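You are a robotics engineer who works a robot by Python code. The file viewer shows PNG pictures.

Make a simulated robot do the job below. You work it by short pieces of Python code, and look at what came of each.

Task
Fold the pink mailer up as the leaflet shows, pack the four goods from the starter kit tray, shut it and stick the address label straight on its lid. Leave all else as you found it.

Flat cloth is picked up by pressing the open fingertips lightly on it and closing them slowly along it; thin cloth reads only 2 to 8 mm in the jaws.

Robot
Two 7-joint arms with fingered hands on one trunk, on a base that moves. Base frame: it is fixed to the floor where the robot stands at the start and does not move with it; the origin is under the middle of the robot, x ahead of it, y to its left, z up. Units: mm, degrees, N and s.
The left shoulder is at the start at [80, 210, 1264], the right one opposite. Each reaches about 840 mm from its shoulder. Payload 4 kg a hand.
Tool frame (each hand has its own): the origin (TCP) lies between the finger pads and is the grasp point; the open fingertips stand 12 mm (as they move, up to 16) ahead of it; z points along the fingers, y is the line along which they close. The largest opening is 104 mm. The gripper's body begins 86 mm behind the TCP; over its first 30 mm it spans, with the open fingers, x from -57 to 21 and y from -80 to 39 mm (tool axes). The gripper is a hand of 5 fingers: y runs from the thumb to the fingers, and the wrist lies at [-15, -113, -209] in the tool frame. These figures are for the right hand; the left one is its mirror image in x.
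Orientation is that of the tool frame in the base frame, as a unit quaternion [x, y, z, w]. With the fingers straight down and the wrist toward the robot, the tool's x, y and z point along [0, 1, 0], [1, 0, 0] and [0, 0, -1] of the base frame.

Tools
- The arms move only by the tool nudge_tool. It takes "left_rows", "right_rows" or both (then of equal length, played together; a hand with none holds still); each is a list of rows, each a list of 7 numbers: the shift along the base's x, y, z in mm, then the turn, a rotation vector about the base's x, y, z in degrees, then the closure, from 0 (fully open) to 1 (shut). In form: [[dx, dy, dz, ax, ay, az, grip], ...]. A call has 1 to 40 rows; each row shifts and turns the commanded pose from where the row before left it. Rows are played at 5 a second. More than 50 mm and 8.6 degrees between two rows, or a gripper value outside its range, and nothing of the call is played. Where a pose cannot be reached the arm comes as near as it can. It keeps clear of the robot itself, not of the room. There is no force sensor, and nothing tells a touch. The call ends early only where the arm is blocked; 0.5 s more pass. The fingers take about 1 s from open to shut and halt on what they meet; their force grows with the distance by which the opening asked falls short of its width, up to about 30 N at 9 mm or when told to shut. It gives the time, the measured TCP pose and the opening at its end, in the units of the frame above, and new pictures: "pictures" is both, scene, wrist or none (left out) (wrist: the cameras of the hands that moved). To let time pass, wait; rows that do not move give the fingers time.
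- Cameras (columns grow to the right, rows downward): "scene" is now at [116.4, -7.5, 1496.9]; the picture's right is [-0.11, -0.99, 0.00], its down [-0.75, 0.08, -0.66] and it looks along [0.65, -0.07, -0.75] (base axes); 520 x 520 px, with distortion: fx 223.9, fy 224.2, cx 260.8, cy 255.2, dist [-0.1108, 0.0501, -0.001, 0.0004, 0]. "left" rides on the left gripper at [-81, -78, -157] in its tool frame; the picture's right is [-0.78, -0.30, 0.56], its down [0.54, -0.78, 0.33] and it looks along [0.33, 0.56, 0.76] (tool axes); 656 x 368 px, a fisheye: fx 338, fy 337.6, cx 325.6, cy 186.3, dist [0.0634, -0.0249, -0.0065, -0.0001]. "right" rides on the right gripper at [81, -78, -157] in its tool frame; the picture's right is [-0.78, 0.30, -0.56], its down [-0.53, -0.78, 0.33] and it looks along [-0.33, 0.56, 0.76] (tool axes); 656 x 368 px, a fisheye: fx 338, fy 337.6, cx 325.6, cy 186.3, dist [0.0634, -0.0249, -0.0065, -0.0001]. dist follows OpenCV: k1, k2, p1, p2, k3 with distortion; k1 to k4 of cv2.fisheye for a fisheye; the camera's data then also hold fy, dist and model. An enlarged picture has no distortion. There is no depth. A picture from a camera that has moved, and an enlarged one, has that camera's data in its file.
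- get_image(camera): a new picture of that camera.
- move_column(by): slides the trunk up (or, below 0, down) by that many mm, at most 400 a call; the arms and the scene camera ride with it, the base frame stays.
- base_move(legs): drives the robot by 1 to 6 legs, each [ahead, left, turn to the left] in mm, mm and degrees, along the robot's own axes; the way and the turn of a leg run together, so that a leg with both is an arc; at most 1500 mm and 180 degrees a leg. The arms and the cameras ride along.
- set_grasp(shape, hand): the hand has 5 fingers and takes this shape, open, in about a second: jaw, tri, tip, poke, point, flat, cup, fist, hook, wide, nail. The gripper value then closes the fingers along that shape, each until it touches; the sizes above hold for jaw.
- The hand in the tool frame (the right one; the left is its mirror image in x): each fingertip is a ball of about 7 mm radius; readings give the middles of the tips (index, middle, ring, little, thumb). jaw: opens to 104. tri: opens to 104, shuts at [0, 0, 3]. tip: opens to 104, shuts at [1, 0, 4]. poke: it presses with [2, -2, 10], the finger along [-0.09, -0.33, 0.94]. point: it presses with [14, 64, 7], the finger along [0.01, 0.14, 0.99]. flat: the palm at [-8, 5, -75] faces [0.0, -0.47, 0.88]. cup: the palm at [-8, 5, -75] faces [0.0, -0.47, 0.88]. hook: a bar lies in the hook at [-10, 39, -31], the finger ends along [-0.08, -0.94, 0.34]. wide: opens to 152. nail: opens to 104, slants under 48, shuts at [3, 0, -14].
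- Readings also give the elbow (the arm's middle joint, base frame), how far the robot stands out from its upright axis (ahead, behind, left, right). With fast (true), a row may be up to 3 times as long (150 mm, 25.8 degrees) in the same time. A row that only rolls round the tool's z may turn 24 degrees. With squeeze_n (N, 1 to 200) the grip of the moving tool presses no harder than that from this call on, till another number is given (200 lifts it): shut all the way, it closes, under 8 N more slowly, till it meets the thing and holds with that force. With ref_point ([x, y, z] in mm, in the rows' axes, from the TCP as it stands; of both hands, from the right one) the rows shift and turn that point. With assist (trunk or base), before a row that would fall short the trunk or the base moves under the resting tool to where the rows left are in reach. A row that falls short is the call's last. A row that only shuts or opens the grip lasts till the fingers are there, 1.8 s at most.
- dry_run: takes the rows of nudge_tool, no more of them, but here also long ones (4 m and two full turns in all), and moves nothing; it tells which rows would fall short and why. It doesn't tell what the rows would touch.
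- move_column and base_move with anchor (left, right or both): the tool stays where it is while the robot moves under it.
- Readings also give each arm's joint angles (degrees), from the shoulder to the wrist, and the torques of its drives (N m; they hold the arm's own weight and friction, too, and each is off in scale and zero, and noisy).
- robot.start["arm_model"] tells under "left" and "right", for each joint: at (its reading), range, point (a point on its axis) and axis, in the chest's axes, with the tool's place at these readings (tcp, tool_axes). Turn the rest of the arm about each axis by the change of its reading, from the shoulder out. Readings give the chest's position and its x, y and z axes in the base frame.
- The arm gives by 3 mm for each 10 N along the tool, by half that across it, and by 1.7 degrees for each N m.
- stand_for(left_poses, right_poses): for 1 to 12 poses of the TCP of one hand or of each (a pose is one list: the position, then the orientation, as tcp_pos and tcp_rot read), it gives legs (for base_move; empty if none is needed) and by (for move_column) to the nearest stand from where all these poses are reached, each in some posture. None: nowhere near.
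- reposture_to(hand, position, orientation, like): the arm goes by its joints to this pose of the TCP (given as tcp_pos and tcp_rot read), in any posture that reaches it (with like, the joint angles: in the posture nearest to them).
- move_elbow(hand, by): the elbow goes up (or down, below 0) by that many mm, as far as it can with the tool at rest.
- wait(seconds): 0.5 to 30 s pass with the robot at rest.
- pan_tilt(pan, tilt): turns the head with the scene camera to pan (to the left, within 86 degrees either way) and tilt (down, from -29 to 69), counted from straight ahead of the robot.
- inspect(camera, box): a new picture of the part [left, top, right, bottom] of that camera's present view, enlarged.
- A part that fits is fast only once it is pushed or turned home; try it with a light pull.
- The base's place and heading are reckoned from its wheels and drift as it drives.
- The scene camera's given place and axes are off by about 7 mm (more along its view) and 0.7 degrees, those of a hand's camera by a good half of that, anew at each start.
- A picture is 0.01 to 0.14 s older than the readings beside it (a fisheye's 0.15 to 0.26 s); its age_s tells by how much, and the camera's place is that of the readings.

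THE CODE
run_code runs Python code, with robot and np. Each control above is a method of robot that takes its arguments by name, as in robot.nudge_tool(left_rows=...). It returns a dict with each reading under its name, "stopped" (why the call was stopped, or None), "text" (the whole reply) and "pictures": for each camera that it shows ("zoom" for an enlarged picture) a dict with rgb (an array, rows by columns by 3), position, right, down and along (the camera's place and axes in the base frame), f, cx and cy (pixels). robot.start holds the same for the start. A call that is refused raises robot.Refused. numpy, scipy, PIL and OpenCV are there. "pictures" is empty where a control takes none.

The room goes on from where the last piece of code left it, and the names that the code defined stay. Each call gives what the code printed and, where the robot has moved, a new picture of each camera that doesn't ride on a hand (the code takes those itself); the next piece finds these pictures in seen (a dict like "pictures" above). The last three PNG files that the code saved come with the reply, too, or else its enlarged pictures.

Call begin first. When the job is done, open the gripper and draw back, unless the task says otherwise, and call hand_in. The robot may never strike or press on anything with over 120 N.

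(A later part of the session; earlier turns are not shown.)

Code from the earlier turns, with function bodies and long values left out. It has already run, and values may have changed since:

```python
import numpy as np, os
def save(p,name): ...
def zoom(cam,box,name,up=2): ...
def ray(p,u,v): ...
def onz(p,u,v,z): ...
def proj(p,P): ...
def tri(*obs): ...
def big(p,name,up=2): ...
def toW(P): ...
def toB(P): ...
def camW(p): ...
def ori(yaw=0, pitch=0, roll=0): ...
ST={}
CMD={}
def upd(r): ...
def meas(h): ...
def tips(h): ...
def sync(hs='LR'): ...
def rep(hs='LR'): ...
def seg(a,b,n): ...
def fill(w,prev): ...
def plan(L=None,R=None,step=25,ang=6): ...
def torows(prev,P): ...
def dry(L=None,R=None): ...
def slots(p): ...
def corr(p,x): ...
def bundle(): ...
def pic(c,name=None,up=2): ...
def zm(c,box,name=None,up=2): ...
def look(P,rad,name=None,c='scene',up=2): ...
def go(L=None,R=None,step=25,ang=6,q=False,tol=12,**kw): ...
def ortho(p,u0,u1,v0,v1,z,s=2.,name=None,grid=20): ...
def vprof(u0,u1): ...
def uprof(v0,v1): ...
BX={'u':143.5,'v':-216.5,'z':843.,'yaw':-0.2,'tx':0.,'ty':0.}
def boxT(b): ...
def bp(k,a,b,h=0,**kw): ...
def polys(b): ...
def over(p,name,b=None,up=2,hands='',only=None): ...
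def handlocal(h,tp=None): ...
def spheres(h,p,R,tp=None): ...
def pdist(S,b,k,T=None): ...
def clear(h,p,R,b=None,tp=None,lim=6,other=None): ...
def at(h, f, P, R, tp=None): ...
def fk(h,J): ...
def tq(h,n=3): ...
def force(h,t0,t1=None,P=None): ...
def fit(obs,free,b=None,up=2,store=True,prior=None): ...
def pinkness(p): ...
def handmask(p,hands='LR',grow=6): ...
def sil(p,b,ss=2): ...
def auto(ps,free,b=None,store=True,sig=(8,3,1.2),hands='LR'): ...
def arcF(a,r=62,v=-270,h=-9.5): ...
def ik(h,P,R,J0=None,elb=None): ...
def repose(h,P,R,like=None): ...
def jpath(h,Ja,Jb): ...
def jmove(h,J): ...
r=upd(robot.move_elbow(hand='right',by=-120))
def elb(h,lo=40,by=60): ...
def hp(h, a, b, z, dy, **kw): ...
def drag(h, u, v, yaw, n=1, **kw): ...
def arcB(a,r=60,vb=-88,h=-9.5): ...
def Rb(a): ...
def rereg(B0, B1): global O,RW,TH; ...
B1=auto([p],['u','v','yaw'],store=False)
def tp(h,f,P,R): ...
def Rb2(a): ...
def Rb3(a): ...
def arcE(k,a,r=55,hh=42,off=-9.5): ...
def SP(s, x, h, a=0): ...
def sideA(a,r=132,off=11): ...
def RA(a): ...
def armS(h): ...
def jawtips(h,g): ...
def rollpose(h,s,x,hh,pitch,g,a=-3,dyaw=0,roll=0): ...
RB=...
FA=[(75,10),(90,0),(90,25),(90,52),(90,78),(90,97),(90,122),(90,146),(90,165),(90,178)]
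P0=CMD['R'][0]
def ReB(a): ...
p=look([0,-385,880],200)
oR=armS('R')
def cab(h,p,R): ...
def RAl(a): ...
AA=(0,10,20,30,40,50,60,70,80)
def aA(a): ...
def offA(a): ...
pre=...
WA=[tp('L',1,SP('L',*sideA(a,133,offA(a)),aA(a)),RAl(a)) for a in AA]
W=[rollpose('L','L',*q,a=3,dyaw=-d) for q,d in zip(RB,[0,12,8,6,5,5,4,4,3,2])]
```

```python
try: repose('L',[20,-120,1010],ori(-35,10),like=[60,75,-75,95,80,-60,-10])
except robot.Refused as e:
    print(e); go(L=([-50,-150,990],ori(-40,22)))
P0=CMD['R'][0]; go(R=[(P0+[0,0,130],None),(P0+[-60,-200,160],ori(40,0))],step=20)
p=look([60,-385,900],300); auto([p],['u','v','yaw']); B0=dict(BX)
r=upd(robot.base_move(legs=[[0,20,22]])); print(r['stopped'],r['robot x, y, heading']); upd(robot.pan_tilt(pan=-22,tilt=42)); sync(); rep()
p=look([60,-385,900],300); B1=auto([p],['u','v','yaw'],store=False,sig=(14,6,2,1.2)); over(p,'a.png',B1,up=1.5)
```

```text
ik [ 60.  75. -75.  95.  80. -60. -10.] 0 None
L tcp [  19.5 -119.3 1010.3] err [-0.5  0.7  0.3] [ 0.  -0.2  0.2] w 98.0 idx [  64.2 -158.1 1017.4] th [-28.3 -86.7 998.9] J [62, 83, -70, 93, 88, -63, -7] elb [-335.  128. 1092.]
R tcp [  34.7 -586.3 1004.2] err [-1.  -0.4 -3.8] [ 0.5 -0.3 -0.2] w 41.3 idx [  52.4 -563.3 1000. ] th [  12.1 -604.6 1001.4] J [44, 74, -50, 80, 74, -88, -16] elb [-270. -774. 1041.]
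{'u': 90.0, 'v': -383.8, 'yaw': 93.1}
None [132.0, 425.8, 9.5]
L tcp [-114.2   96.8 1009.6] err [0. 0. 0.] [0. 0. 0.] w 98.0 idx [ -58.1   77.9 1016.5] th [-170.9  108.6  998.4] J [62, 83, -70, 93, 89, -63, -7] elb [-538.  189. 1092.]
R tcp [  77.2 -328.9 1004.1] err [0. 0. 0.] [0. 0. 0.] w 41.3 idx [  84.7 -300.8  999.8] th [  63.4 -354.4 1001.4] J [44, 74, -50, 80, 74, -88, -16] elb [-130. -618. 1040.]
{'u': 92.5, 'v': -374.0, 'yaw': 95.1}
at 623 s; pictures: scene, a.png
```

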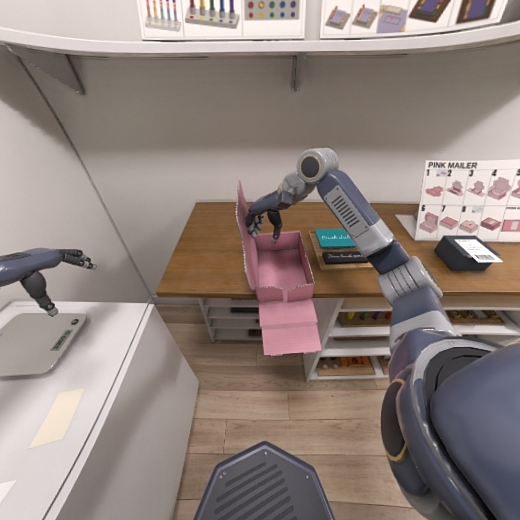

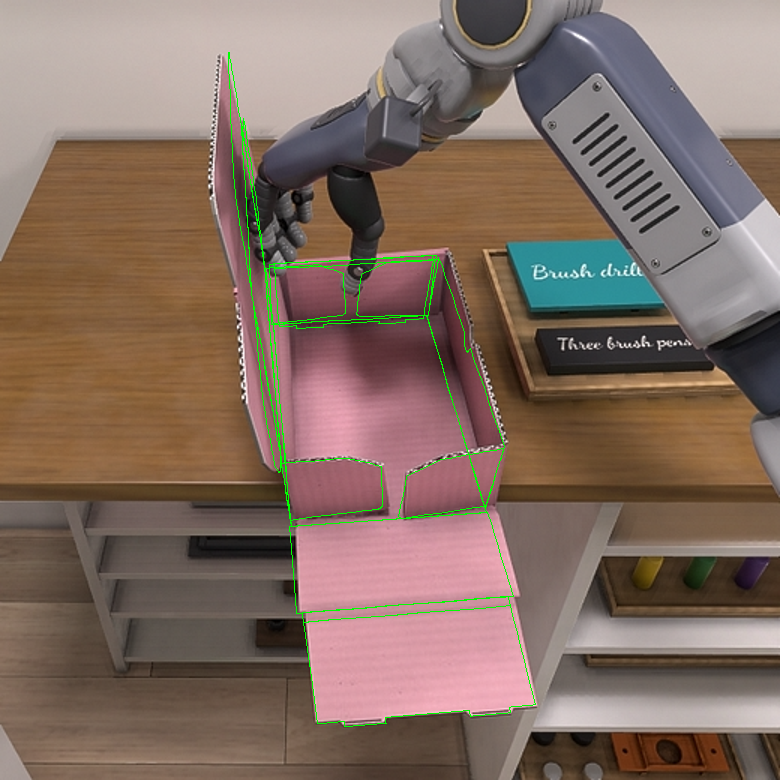

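```python
go(R=[([70,-400,1004],None),([40,-600,1010],ori(50,0))],step=15)
p=look([60,-385,900],300); auto([p],['u','v','yaw'],sig=(6,2,1.2)); auto([p],['u','v','yaw','B','lid','F','SL'],sig=(3,1.2)); over(p,'a.png',up=1.5)
q=look([100,-300,841],480); ortho(q,-40,340,-860,60,841,1.3,'b.png',grid=40)
```

```text
R tcp [  41.  -597.8 1010. ] err [1.  2.2 0. ] [0.1 0.1 0.3] w 41.3 idx [  54.2 -572.  1005.5] th [  22.2 -619.8 1007.5] J [76, 69, -41, 82, 80, -102, -34] elb [-240. -725. 1019.]
{'u': 91.3, 'v': -381.1, 'yaw': 93.4}
{'u': 90.2, 'v': -381.0, 'yaw': 93.5, 'B': 85.5, 'lid': -1.2, 'F': 87.2, 'SL': 1.1}
at 628 s; pictures: scene, a.png, b.png
```

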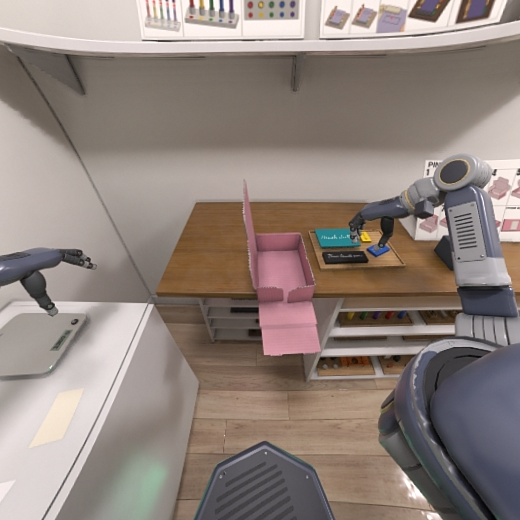

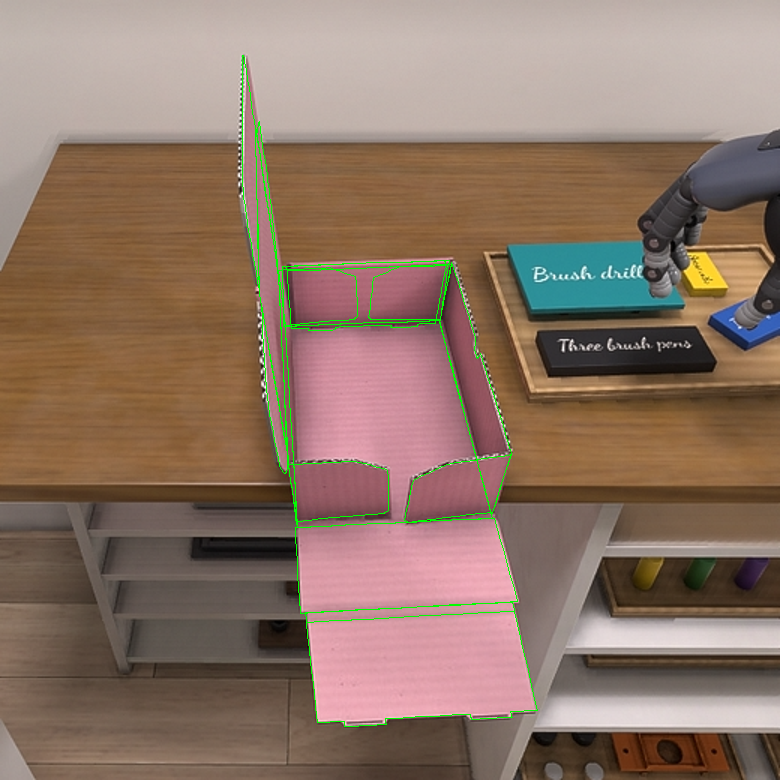

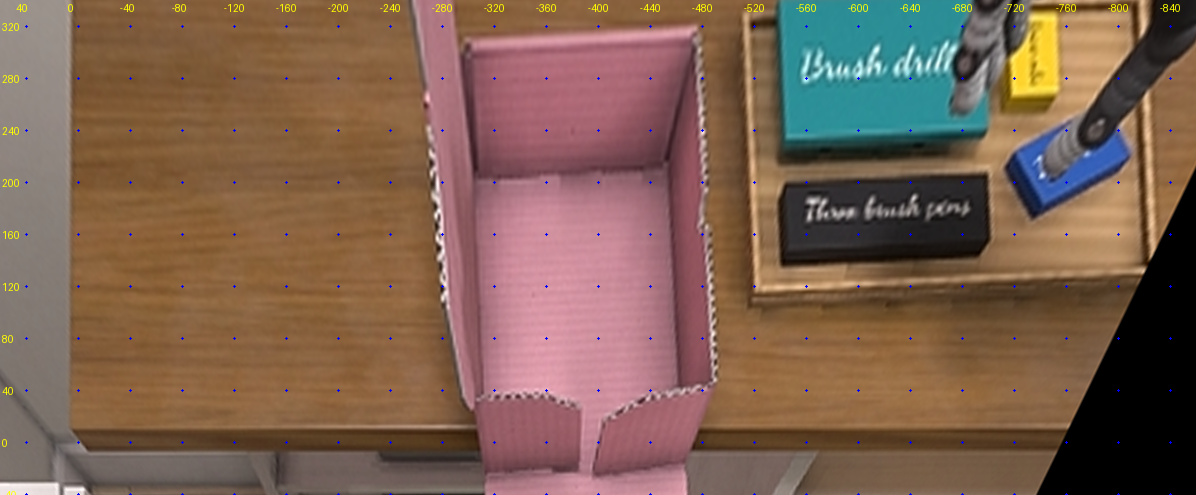

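```python
go(R=[hp('R',-3,-8,1000,-8),hp('R',-3,-8,864,-8)],step=18); t0R=tq('R'); go(R=hp('R',-3,-8,848,-8),step=3); print(force('R',t0R))
p=look([60,-385,900],300); auto([p],['u','v','yaw'])
oR=armS('R')
def RAl(a): return ori(BX['yaw']-90-np.interp(a,[0,60,90],[40,15,0]),np.interp(a,[0,45,90],[55,48,35]))
pre=[tp('L',1,[-130,-150,990],ori(-20,30)),tp('L',1,[-205,-255,885],RAl(0)),tp('L',1,[-215,-305,812],RAl(0)),tp('L',1,SP('L',-185,-32,30),RAl(0)),tp('L',1,SP('L',-148,-32,0),RAl(0))]
AA=(0,15,30,45,60)
WA=[tp('L',1,SP('L',*sideA(a,140,13),-5),RAl(a)) for a in AA]
for a,w in zip((0,)*5+AA,pre+WA): J,e=ik('L',*w); print(a,w[0],clear('L',*w,{'SL':a},other=oR),cab('L',*w),J.round(),round(e),fk('L',J)[0][5])
W=[rollpose('L','L',*q,a=3,dyaw=-4) for q in RB]
for q,w,(S_,f) in zip(RB,W,FA): print(q,clear('L',w[0],w[1],{'SL':S_,'PL':f/2,'IL':f/2},tp=jawtips('L',q[3]),other=oR,lim=8))
dry(L=pre+WA+W)
```

```text
R tcp [  97.  -382.6  862.4] err [-1.4  0.9 -1.6] [-0.2  0.2  0.3] w 41.3 idx [  92.7 -354.   857.8] th [  94.4 -411.5  860. ] J [46, 62, -53, 62, 79, -87, -60] elb [-159. -622.  987.]
R tcp [  99.2 -381.9  855.4] err [0.8 1.6 7.4] [ 0.  -0.1  0.4] w 42.1 idx [  94.9 -353.3  850.9] th [  96.7 -410.8  852.9] J [46, 62, -53, 60, 79, -86, -62] elb [-160. -616.  986.]
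[-2.4 -0.8 12.1]
{'u': 90.1, 'v': -380.7, 'yaw': 93.5}
0 [-183.9 -142.5  964.6]  209 [ 66.  55. -92. 135.  35. -51.  27.] 0 [-369.4  -59.1 1089. ]
0 [-241.9 -241.9  839.5]  100 [  78.   52. -147.  113.   50.   24.  -21.] 7 [-414.   -83.6  871. ]
0 [-251.9 -291.9  766.5]  132 [  61.   44. -147.   98. -121.  -33.  152.] 26 [-398.7 -126.1  805.2]
0 [-251.1 -356.4  765.5]  196 [  28.   43. -147.   95.   94.   61.  -54.] 1 [-431.4 -204.6  793.2]
0 [-212.3 -384.   765.5] IL:rng5:5 224 [  25.   38. -135.   90.   93.   52.  -54.] 0 [-393.6 -231.5  792.6]
0 [-204.  -388.5  784.5] IL:lit7:-8 229 [  21.   41. -133.   93.   99.   53.  -57.] 0 [-385.3 -236.   811.6]
15 [-205.4 -391.6  822.7] IL:lit7:-8 259 [  12.   46. -130.  102.  -63.  -65.  110.] 0 [-401.  -260.3  859.4]
30 [-197.  -394.6  859.4] IL:lit8:-5 297 [   5.   46. -121.  107.  -51.  -73.   99.] 0 [-404.2 -286.1  905.6]
45 [-179.5 -397.5  892.2] IL:rng7:-0 337 [  -4.   48. -110.  109.  -41.  -81.   91.] 0 [-395.4 -312.8  947.8]
60 [-155.5 -400.1  920.5] IL:rng8:2 381 [-12.  51. -97. 107. -29. -87.  84.] 0 [-374.5 -340.4  993.5]
(-45, 132, 38, 0) 
(-11, 137, 35, 0) IL:mid8:3
(15, 133, 35, 0) IL:mid8:2
(40, 119, 33, 0) IL:mid8:1
(56, 99, 30, 0.2) IL:mid8:1
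(60, 80, 25, 0.4) eFL:thb8:-1 SL:thb8:2 IL:mid8:1
(54, 56, 15, 0.51) eFL:thb8:-2 SL:thb8:2 IL:idx8:-0
(42, 39, 8, 0.64) eFL:thb8:-3 SL:thb8:2 IL:idx8:0
(28, 28, 3, 0.78) eFL:thb8:-4 SL:thb8:2 IL:idx8:-1
(17, 25, 0, 0.89) eBL:mid8:6 eFL:thb8:-4 SL:thb8:1 IL:idx8:-1
DRY: every row is in reach
at 638 s; pictures: scene, 611_zoom.png
```

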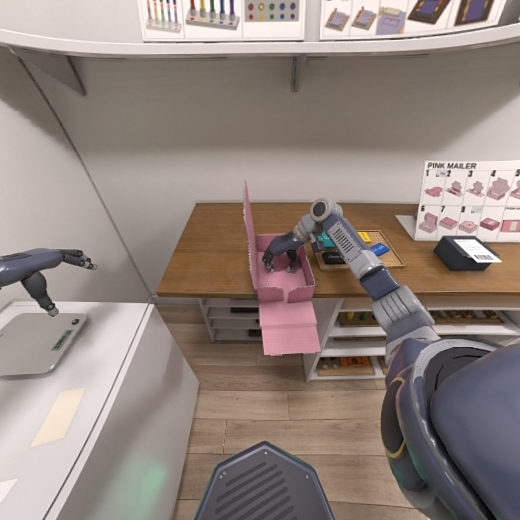

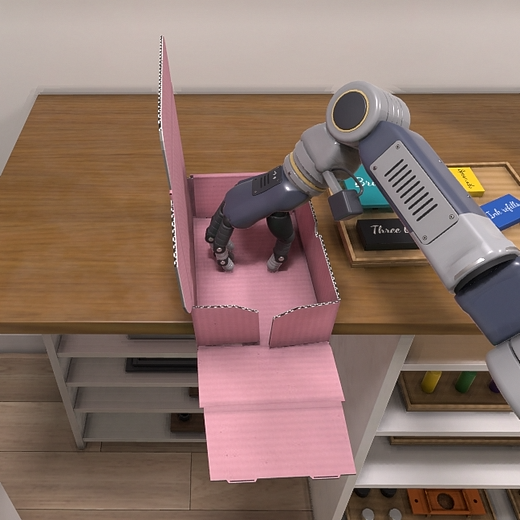

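```python
Pt=CMD['R'][0]+CMD['R'][1]@np.array(ST['right_fingertips'][4]); Rn=ori(BX['yaw']-6,10)
go(R=tp('R',4,Pt+[0,0,-1],Rn),ang=2); oR=armS('R'); print(clear('R',*meas('R')))
pre=[tp('L',1,[-110,-180,1010],ori(-15,25)),tp('L',1,[-160,-370,985],ori(-15,38)),tp('L',1,[-212,-385,900],ori(-25,48)),tp('L',1,[-215,-385,812],RAl(0)),tp('L',1,SP('L',-148,-32,0),RAl(0))]
for w in pre: print(clear('L',*w,lim=10))
if dry(L=pre+WA+W):
    for w in pre: go(L=w,step=20)
    if dry(L=WA+W):
        go(L=WA,step=8,ang=3); dry(L=W)
```

```text
R tcp [  96.5 -384.5  859.9] err [-0.7 -0.2  7.9] [-0.7 -0.5  0.1] w 41.2 idx [  91.4 -355.6  860. ] th [  95.5 -411.9  852.3] J [48, 58, -49, 59, 84, -86, -69] elb [-171. -620.  972.]
floor:thb8:1 table:thb8:4




IL:rng5:7
DRY: every row is in reach
L tcp [-167.7 -175.7  990.8] err [-1.4  1.1  1.5] [ 0.2 -0.1  0.1] w 98.0 idx [-116.2 -196.1 1012.7] th [-219.1 -162.4  965. ] J [42, 71, -82, 134, 32, -69, 53] elb [-444.  155. 1031.]
L tcp [-208.1 -367.1  953.1] err [2.4 1.1 0.7] [-0.1 -0.1  0.1] w 98.0 idx [-162.6 -385.8  986.9] th [-252.5 -355.9  915.9] J [-8, 56, -97, 124, -19, -97, 78] elb [-310.  -28.  966.]
L tcp [-256.7 -378.5  858.9] err [-1.2 -1.3 -0.5] [-0.2 -0.2  0.1] w 98.0 idx [-221.4 -401.9  900.8] th [-291.9 -362.9  814.2] J [1, 51, -132, 116, -50, -88, 101] elb [-333.    1.  952.]
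L tcp [-255.5 -370.3  767. ] err [-3.6  1.6  0.5] [ 0.2 -0.  -0.1] w 98.0 idx [-229.9 -397.4  813.5] th [-282.3 -350.9  718.1] J [10, 48, -147, 96, -74, -74, 126] elb [-354.   26.  948.]
L tcp [-214.1 -382.4  766.1] err [-1.8  1.6  0.6] [ 0.2 -0.1 -0.2] w 98.0 idx [-188.5 -409.7  812.6] th [-240.8 -362.9  717.2] J [8, 50, -140, 91, -72, -69, 129] elb [-343.   21.  949.]
DRY: every row is in reach
L tcp [-155.7 -399.   921.9] err [-0.1  1.1  1.4] [-0.1 -0.1 -0.2] w 98.0 idx [-112.8 -414.3  960.5] th [-196.8 -391.1  880.3] J [-11, 47, -94, 108, -32, -86, 80] elb [-336.  -47.  934.]
DRY: every row is in reach
at 656 s; pictures: scene
```

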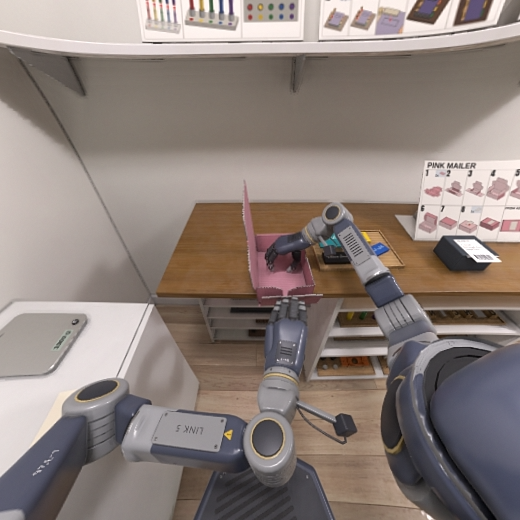

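```python
go(L=W[:3],step=6,ang=3)
p2=pic('R'); over(p2,'a.png',{**BX,'SL':88,'PL':14,'IL':14,'eFL':90},up=1.5)
go(L=W[3:6],step=4,ang=2)
b={**BX,'SL':90,'PL':49,'IL':49,'eFL':90}
p2=pic('R'); over(p2,'b.png',b,up=1.5); p3=pic('L'); over(p3,'c.png',b,up=1.5); rep(); print(ST['left_fingertips'], SP('L',0,0))
```

```text
L tcp [ -64.8 -393.7  946.5] err [-1.4  0.7  1.2] [ 0.1 -0.5 -0.2] w 97.9 idx [ -14.7 -400.7  978.1] th [-112.3 -393.5  911.5] J [-23, 56, -73, 92, -16, -87, 73] elb [-300.  -91.  961.]
L tcp [  -6.4 -391.5  911.3] err [-2.1  0.2  1. ] [ 0.1 -0.3 -0.3] w 58.3 idx [  28.3 -398.2  923.3] th [ -36.7 -391.2  893.6] J [-24, 59, -66, 77, -3, -77, 68] elb [-290. -101.  972.]
L tcp [  -6.  -391.1  911.3] err [-1.7  0.7  1. ] [ 0.1 -0.3 -0.3] w 63.4 idx [  29.9 -397.   924.2] th [ -40.7 -389.9  891.3] J [-24, 59, -66, 77, -3, -77, 68] elb [-290. -101.  972.]
R tcp [  97.5 -385.1  860. ] err [ 0.2 -0.8  8. ] [-0.4 -0.5  0.3] w 42.3 idx [  92.3 -356.2  860.3] th [  96.7 -412.3  852.5] J [48, 59, -50, 59, 86, -86, -69] elb [-173. -621.  973.]
[[-5.5, 38.0, 3.6], [11.1, 38.3, 4.0], [26.7, 38.6, -0.3], [41.0, 35.6, -11.3], [0.7, -40.0, 3.3]] [ -27.7 -388.   843. ]
at 666 s; pictures: scene, a.png, b.png, c.png
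```

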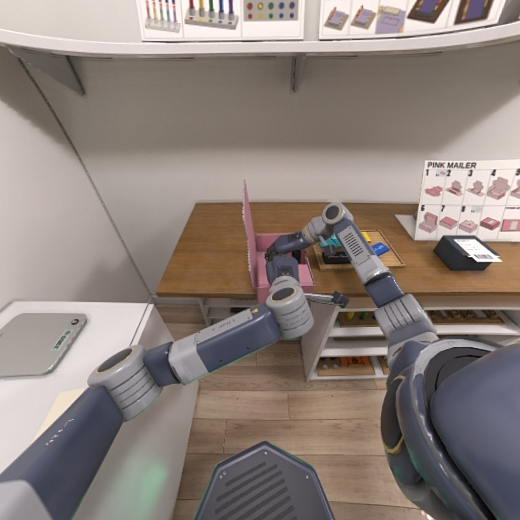

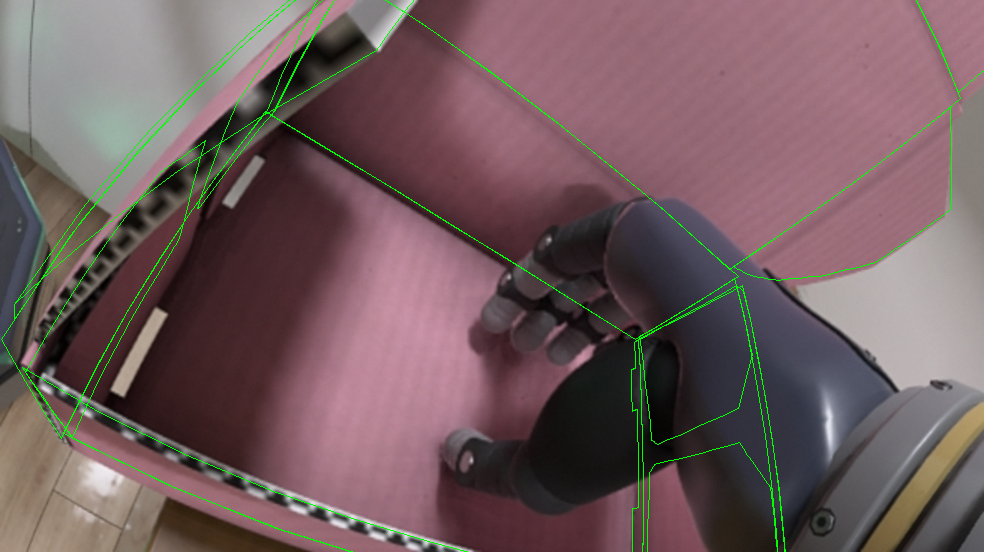

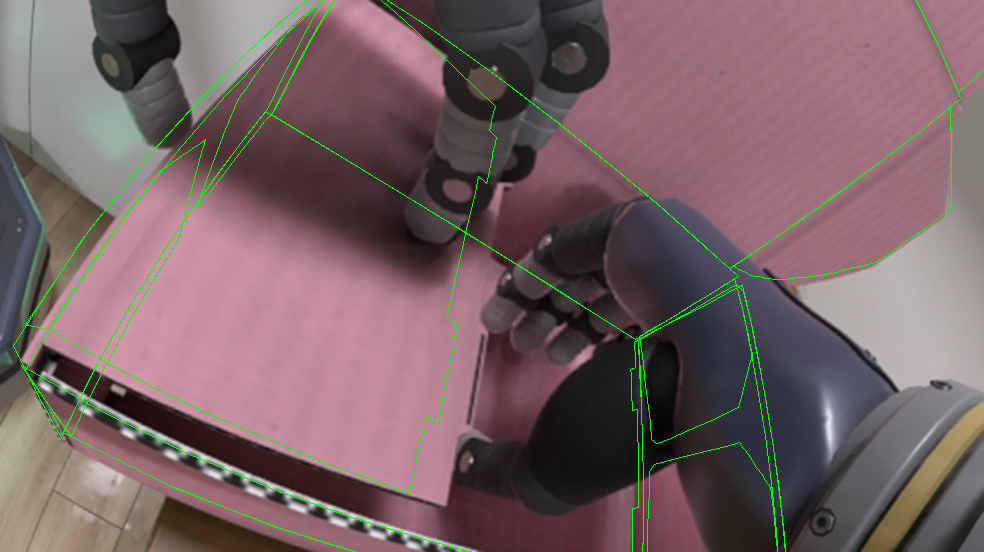

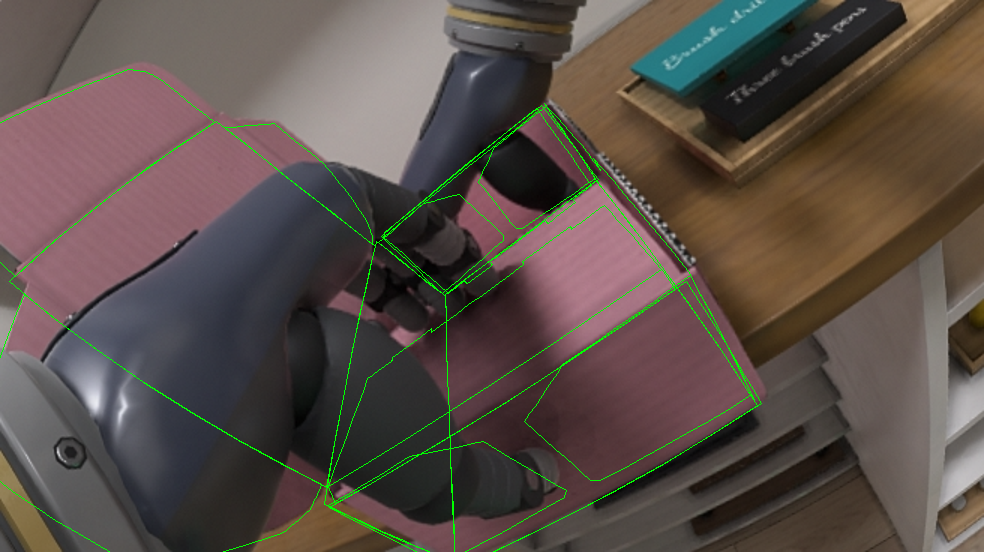

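```python
BX['u']+=3
W=[rollpose('L','L',*q,a=3,dyaw=-3) for q in RB[6:8]+[(30,27,3,0.76),(28,13,0,0.745)]]
go(L=W[:2],step=3,ang=1.5,squeeze_n=200); upd(robot.wait(seconds=0.5))
go(L=W[2:],step=3,ang=1.5); upd(robot.wait(seconds=0.5)); print(ST['left_fingertips'])
p2=pic('R'); big(p2,'a.png',1.5)
P0=CMD['L'][0]
go(L=(P0+[-2,0,0],None,1.0)); upd(robot.wait(seconds=1.5)); print(ST['left_fingertips'],ST['left_width'])
p2=pic('R'); zm('R',[0,20,256,330],'b.png',1.3); rep()
```

```text
L tcp [ -10.2 -392.7  884.6] err [-1.4  0.6  2.4] [-0.  -0.1 -0.1] w 38.2 idx [  14.9 -399.4  884.9] th [ -33.9 -393.8  879. ] J [-28, 64, -60, 66, 14, -80, 60] elb [-281. -118.  993.]
L tcp [ -15.2 -393.9  863.6] err [1.9 0.2 3.8] [-0.  -0.6  0.1] w 26.5 idx [   6.7 -399.5  859.5] th [ -33.3 -394.   861.3] J [-30, 64, -57, 60, 20, -81, 56] elb [-282. -127.  995.]
[[-6.2, 20.8, 2.6], [11.1, 20.6, 4.3], [28.6, 18.6, -0.2], [42.9, 19.5, -12.1], [0.2, -18.1, 2.1]]
L tcp [ -21.4 -394.6  860.5] err [-2.3 -0.4  0.7] [ 0.   0.  -0.3] w 21.9 idx [  -6.2 -400.2  858.4] th [ -31.7 -395.1  860.6] J [-30, 64, -57, 61, 20, -82, 56] elb [-282. -128.  992.]
[[-5.1, 11.8, 3.2], [11.0, 12.2, 1.9], [27.6, 12.4, -1.5], [42.7, 12.4, -12.1], [-1.2, -6.0, 0.3]] 12.6
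L tcp [ -21.5 -394.5  860.5] err [-2.4 -0.4  0.7] [-0.2 -0.  -0.1] w 12.5 idx [  -9.7 -399.6  857.3] th [ -27.5 -395.8  860.2] J [-30, 64, -57, 61, 20, -82, 56] elb [-285. -129.  994.]
R tcp [  97.8 -383.7  859.1] err [0.5 0.6 7.1] [-0.4 -0.7  0.3] w 42.8 idx [  92.6 -354.8  859.3] th [  97.2 -411.6  851.9] J [48, 59, -50, 59, 86, -86, -69] elb [-172. -621.  969.]
at 676 s; pictures: scene, a.png, b.png
```

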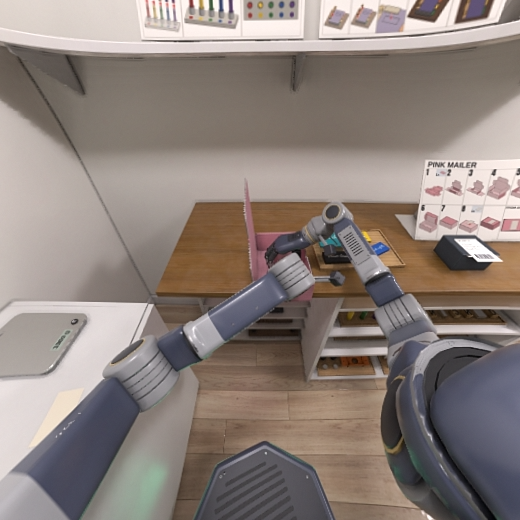

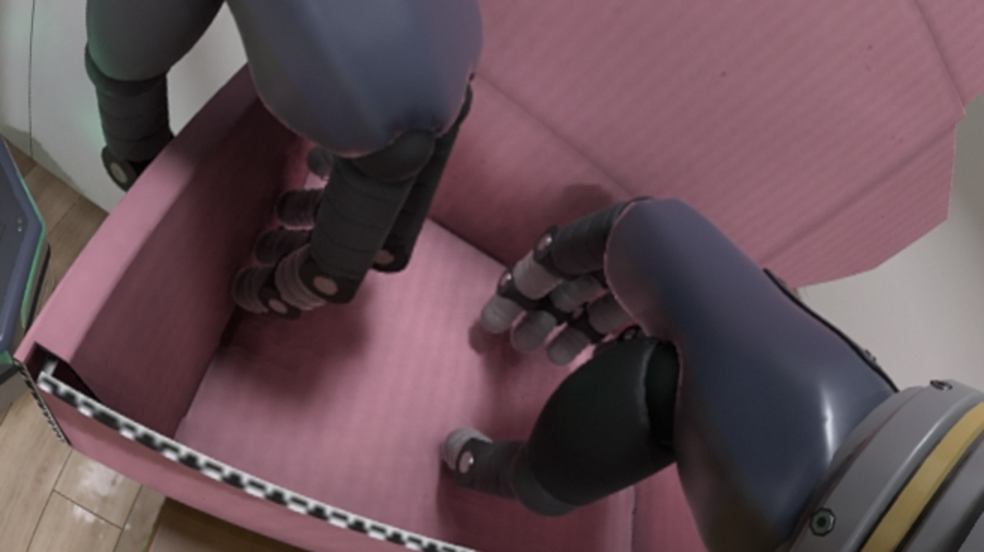

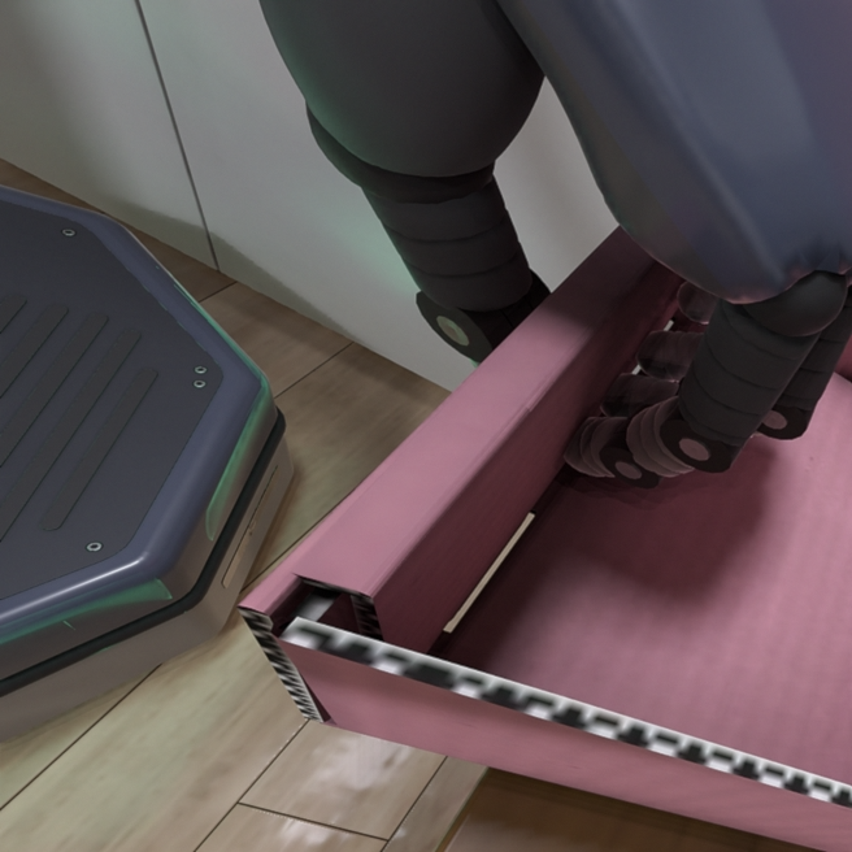

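```python
P0=CMD['L'][0].copy()
go(L=[(P0,None,0.85),(P0,None,0.8),(P0,None,0.7),(P0+[0,0,2],None,0.6)]); upd(robot.wait(seconds=1))
go(L=[(P0+[0,0,50],None,0.6),(P0+[0,-3,90],None,0.6),(P0+[-120,-5,100],ori(BX['yaw']-95,15),0.6),(P0+[-130,200,130],ori(-10,20),0.6)],step=12)
p2=pic('R'); zm('R',[0,20,256,330],'b.png',1.3)
P0=CMD['R'][0]; go(R=[(P0+[0,4,25],None),(P0+[0,0,130],ori(BX['yaw']-6,0)),([0,-620,1020],ori(45,0))],step=15)
BX.update(SL=90,PL=90,IL=90,eFL=90,eBL=90)
p=look([90,-385,900],260); auto([p],['u','v','yaw']); auto([p],['u','v','yaw','B','lid','F'],sig=(3,1.2)); over(p,'a.png')
```

```text
L tcp [ -20.2 -395.   862.3] err [-1.1 -0.8  0.5] [-0.1 -0.2 -0. ] w 40.8 idx [   7.5 -400.7  858.1] th [ -49.4 -395.7  858.9] J [-30, 64, -57, 61, 20, -82, 56] elb [-283. -127.  994.]
L tcp [-150.6 -196.6  990.5] err [-1.6 -2.5  0.7] [ 0.2  0.1 -0.1] w 40.8 idx [-124.7 -207.3  995.8] th [-176.7 -192.5  977.5] J [21, 52, -63, 128, 24, -92, 40] elb [-387.   64.  947.]
R tcp [   0.7 -619.9 1020.2] err [0.7 0.1 0.2] [0.1 0.1 0.2] w 41.6 idx [  16.1 -595.4 1015.7] th [ -20.1 -640.9 1016.7] J [86, 70, -43, 90, 84, -102, -28] elb [-280. -750. 1019.]
{'u': 93.9, 'v': -382.5, 'yaw': 93.3}
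{'u': 93.6, 'v': -381.1, 'yaw': 93.1, 'B': 86.0, 'lid': -0.7, 'F': 87.4}
at 694 s; pictures: scene, b.png, a.png
```

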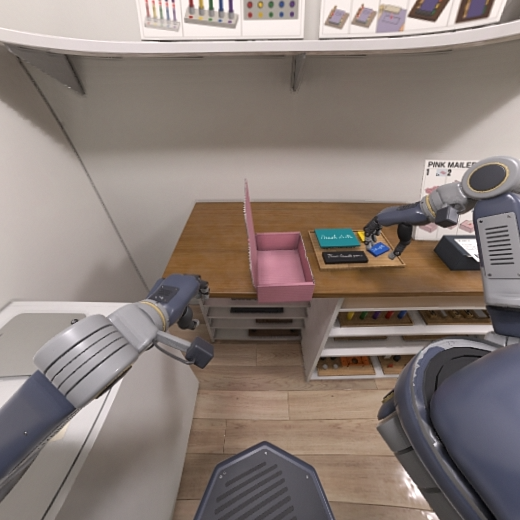

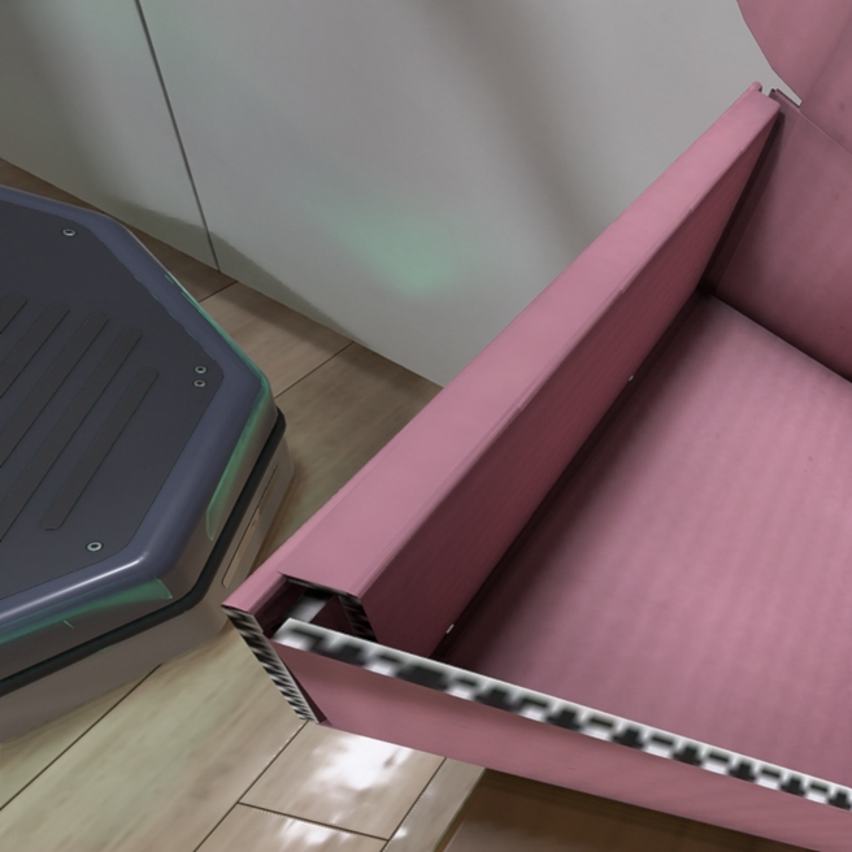

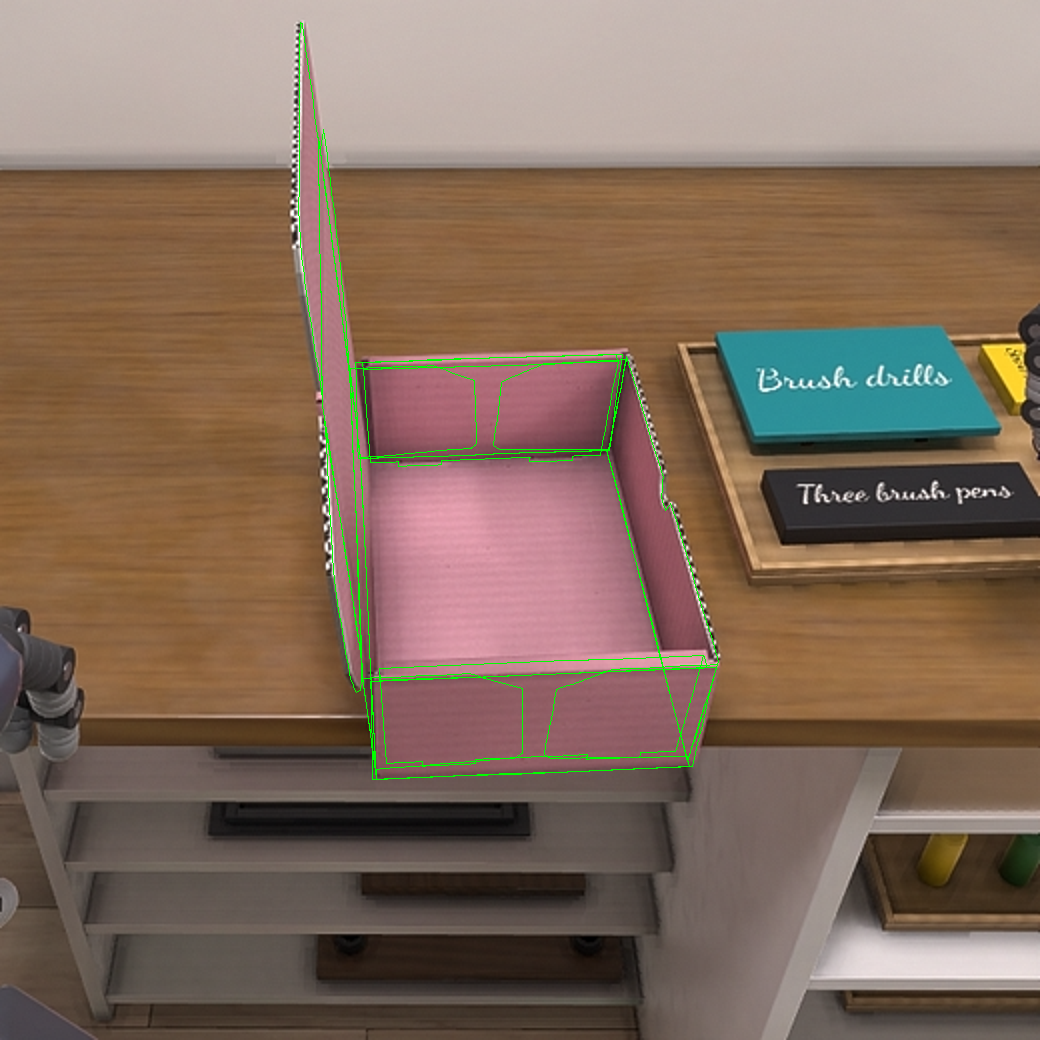

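```python
Rr=ori(BX['yaw']+2,3); P=bp('F',-75.5-42,45)
print(clear('R',P,Rr,tp=jawtips('R',0.55)))
go(L=([-170,-60,1010],ori(-10,15)))
if dry(R=[(P+[0,0,85],Rr),(P,Rr),([30,-360,885],ori(45)),([40,-255,885],ori(0))]):
    go(R=[(P+[0,0,85],Rr,0.55)]); go(R=(P,Rr,0.55),step=12)
    go(R=(None,None,1),squeeze_n=25); upd(robot.wait(seconds=0.5))
    p=look([100,-350,900],300); auto([p],['u','v','yaw'])
    drag('R',125,-325,50)
    drag('R',120,-300,0)
    p=look([110,-300,900],300); auto([p],['u','v','yaw'],sig=(14,6,2,1.2)); over(p,'a.png',up=1.5)
```

```text
L tcp [-175.2  -60.8 1012. ] err [-5.2 -0.8  2. ] [-0.3  0.2 -0.2] w 40.8 idx [-149.   -71.7 1014.9] th [-202.3  -56.5 1001.3] J [45, 54, -48, 126, 53, -93, 17] elb [-469.  111.  946.]
DRY: every row is in reach
R tcp [  52.6 -458.5  968.3] err [-0.2  2.3 -1.7] [-0.2  0.2  0.4] w 46.3 idx [  44.1 -429.   965.8] th [  54.9 -488.8  963.4] J [57, 72, -49, 68, 94, -104, -64] elb [-170. -671. 1026.]
R tcp [  52.  -459.7  884.4] err [-0.8  1.1 -0.6] [-0.1  0.1  0.2] w 46.3 idx [  43.5 -430.2  881.9] th [  54.1 -490.   879.5] J [59, 62, -54, 68, 88, -98, -72] elb [-193. -669.  986.]
R tcp [  52.  -459.7  884.7] err [-0.8  1.1 -0.3] [-0.1  0.1  0.2] w 0.0 idx [  45.4 -454.7  881. ] th [  51.8 -467.3  881.2] J [59, 62, -54, 68, 88, -98, -72] elb [-193. -669.  986.]
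{'u': 106.8, 'v': -383.7, 'yaw': 83.3}
R tcp [  36.6 -358.2  885.2] err [-1.   1.5  0.2] [-0.2 -0.3  0.4] w 0.0 idx [  33.1 -349.4  881. ] th [  32.7 -363.6  882.5] J [58, 53, -59, 94, 66, -79, -23] elb [-208. -647.  946.]
R tcp [  36.5 -253.   883.7] err [-0.6  2.4 -1.3] [ 0.1 -0.1  0.4] w 0.0 idx [  40.3 -243.8  880.2] th [  29.3 -254.2  879.9] J [30, 53, -63, 97, 19, -91, 50] elb [-162. -549.  945.]
{'u': 119.1, 'v': -290.1, 'yaw': 6.7}
at 712 s; pictures: scene, a.png
```

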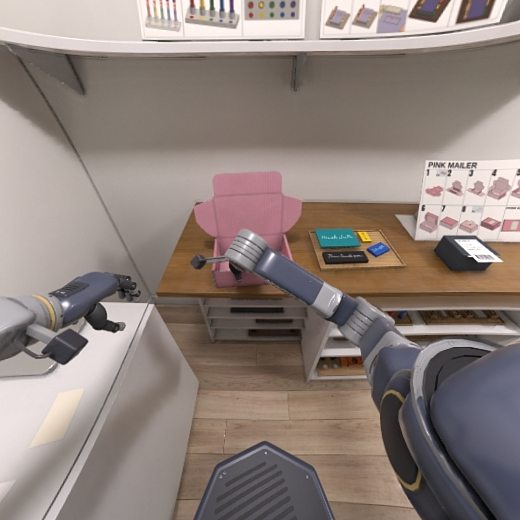

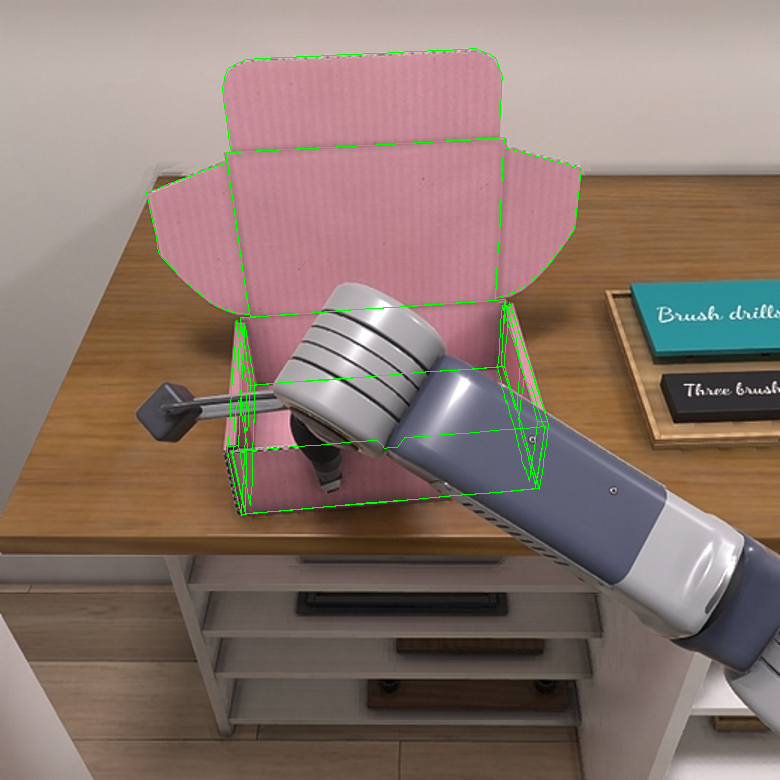

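```python
drag('R',120,-298,1)
go(R=(None,None,0.55),q=True,squeeze_n=200); upd(robot.wait(seconds=0.5)); P0=CMD['R'][0]
go(R=[(P0+[0,0,90],None),([60,-560,1000],ori(0))],step=20)
p=look([110,-300,900],300); auto([p],['u','v','yaw'])
go(R=([170,-790,1010],ori(10,0),0)); G1=pic('R','a.png')
go(R=([60,-740,950],ori(0,25),0)); G2=pic('R','b.png')
go(R=([-20,-800,1020],ori(0,15),0)); G3=look([215,-660,860],170,'c.png')
```

```text
R tcp [  39.8 -253.6  884.1] err [-2.   1.7 -0.9] [-0.   0.1  0.2] w 0.0 idx [  44.5 -244.8  880.6] th [  32.5 -254.1  880.3] J [28, 54, -62, 95, 16, -94, 55] elb [-154. -538.  950.]
R tcp [  62.8 -558.1  999.4] err [ 2.8  1.9 -0.6] [-0.   0.2  0.4] w 45.3 idx [  92.9 -551.6  994.9] th [  31.7 -558.2  996.4] J [65, 62, -40, 100, 41, -104, 19] elb [-214. -681.  977.]
{'u': 120.1, 'v': -298.6, 'yaw': 1.0}
R tcp [ 172.8 -787.8 1009.6] err [ 2.8  2.2 -0.4] [-0.2 -0.   0.2] w 103.8 idx [ 228.9 -771.8 1006.5] th [ 113.7 -798.6 1008.4] J [66, 84, -30, 34, 54, -83, -34] elb [-184. -714. 1087.]
R tcp [  62.3 -740.7  948.6] err [ 2.3 -0.7 -1.4] [-0.5 -0.1  0.1] w 103.8 idx [ 116.1 -734.5  970.3] th [   8.4 -741.2  922. ] J [88, 38, -29, 97, 48, -72, -23] elb [-330. -657.  887.]
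R tcp [ -20.7 -795.7 1018. ] err [-0.7  4.3 -2. ] [-0.2 -0.1  0.3] w 103.8 idx [  36.1 -789.5 1030.1] th [ -78.5 -796.3 1001.2] J [94, 54, -21, 94, 56, -96, -22] elb [-325. -717.  942.]
at 726 s; pictures: scene, a.png, b.png, c.png
```

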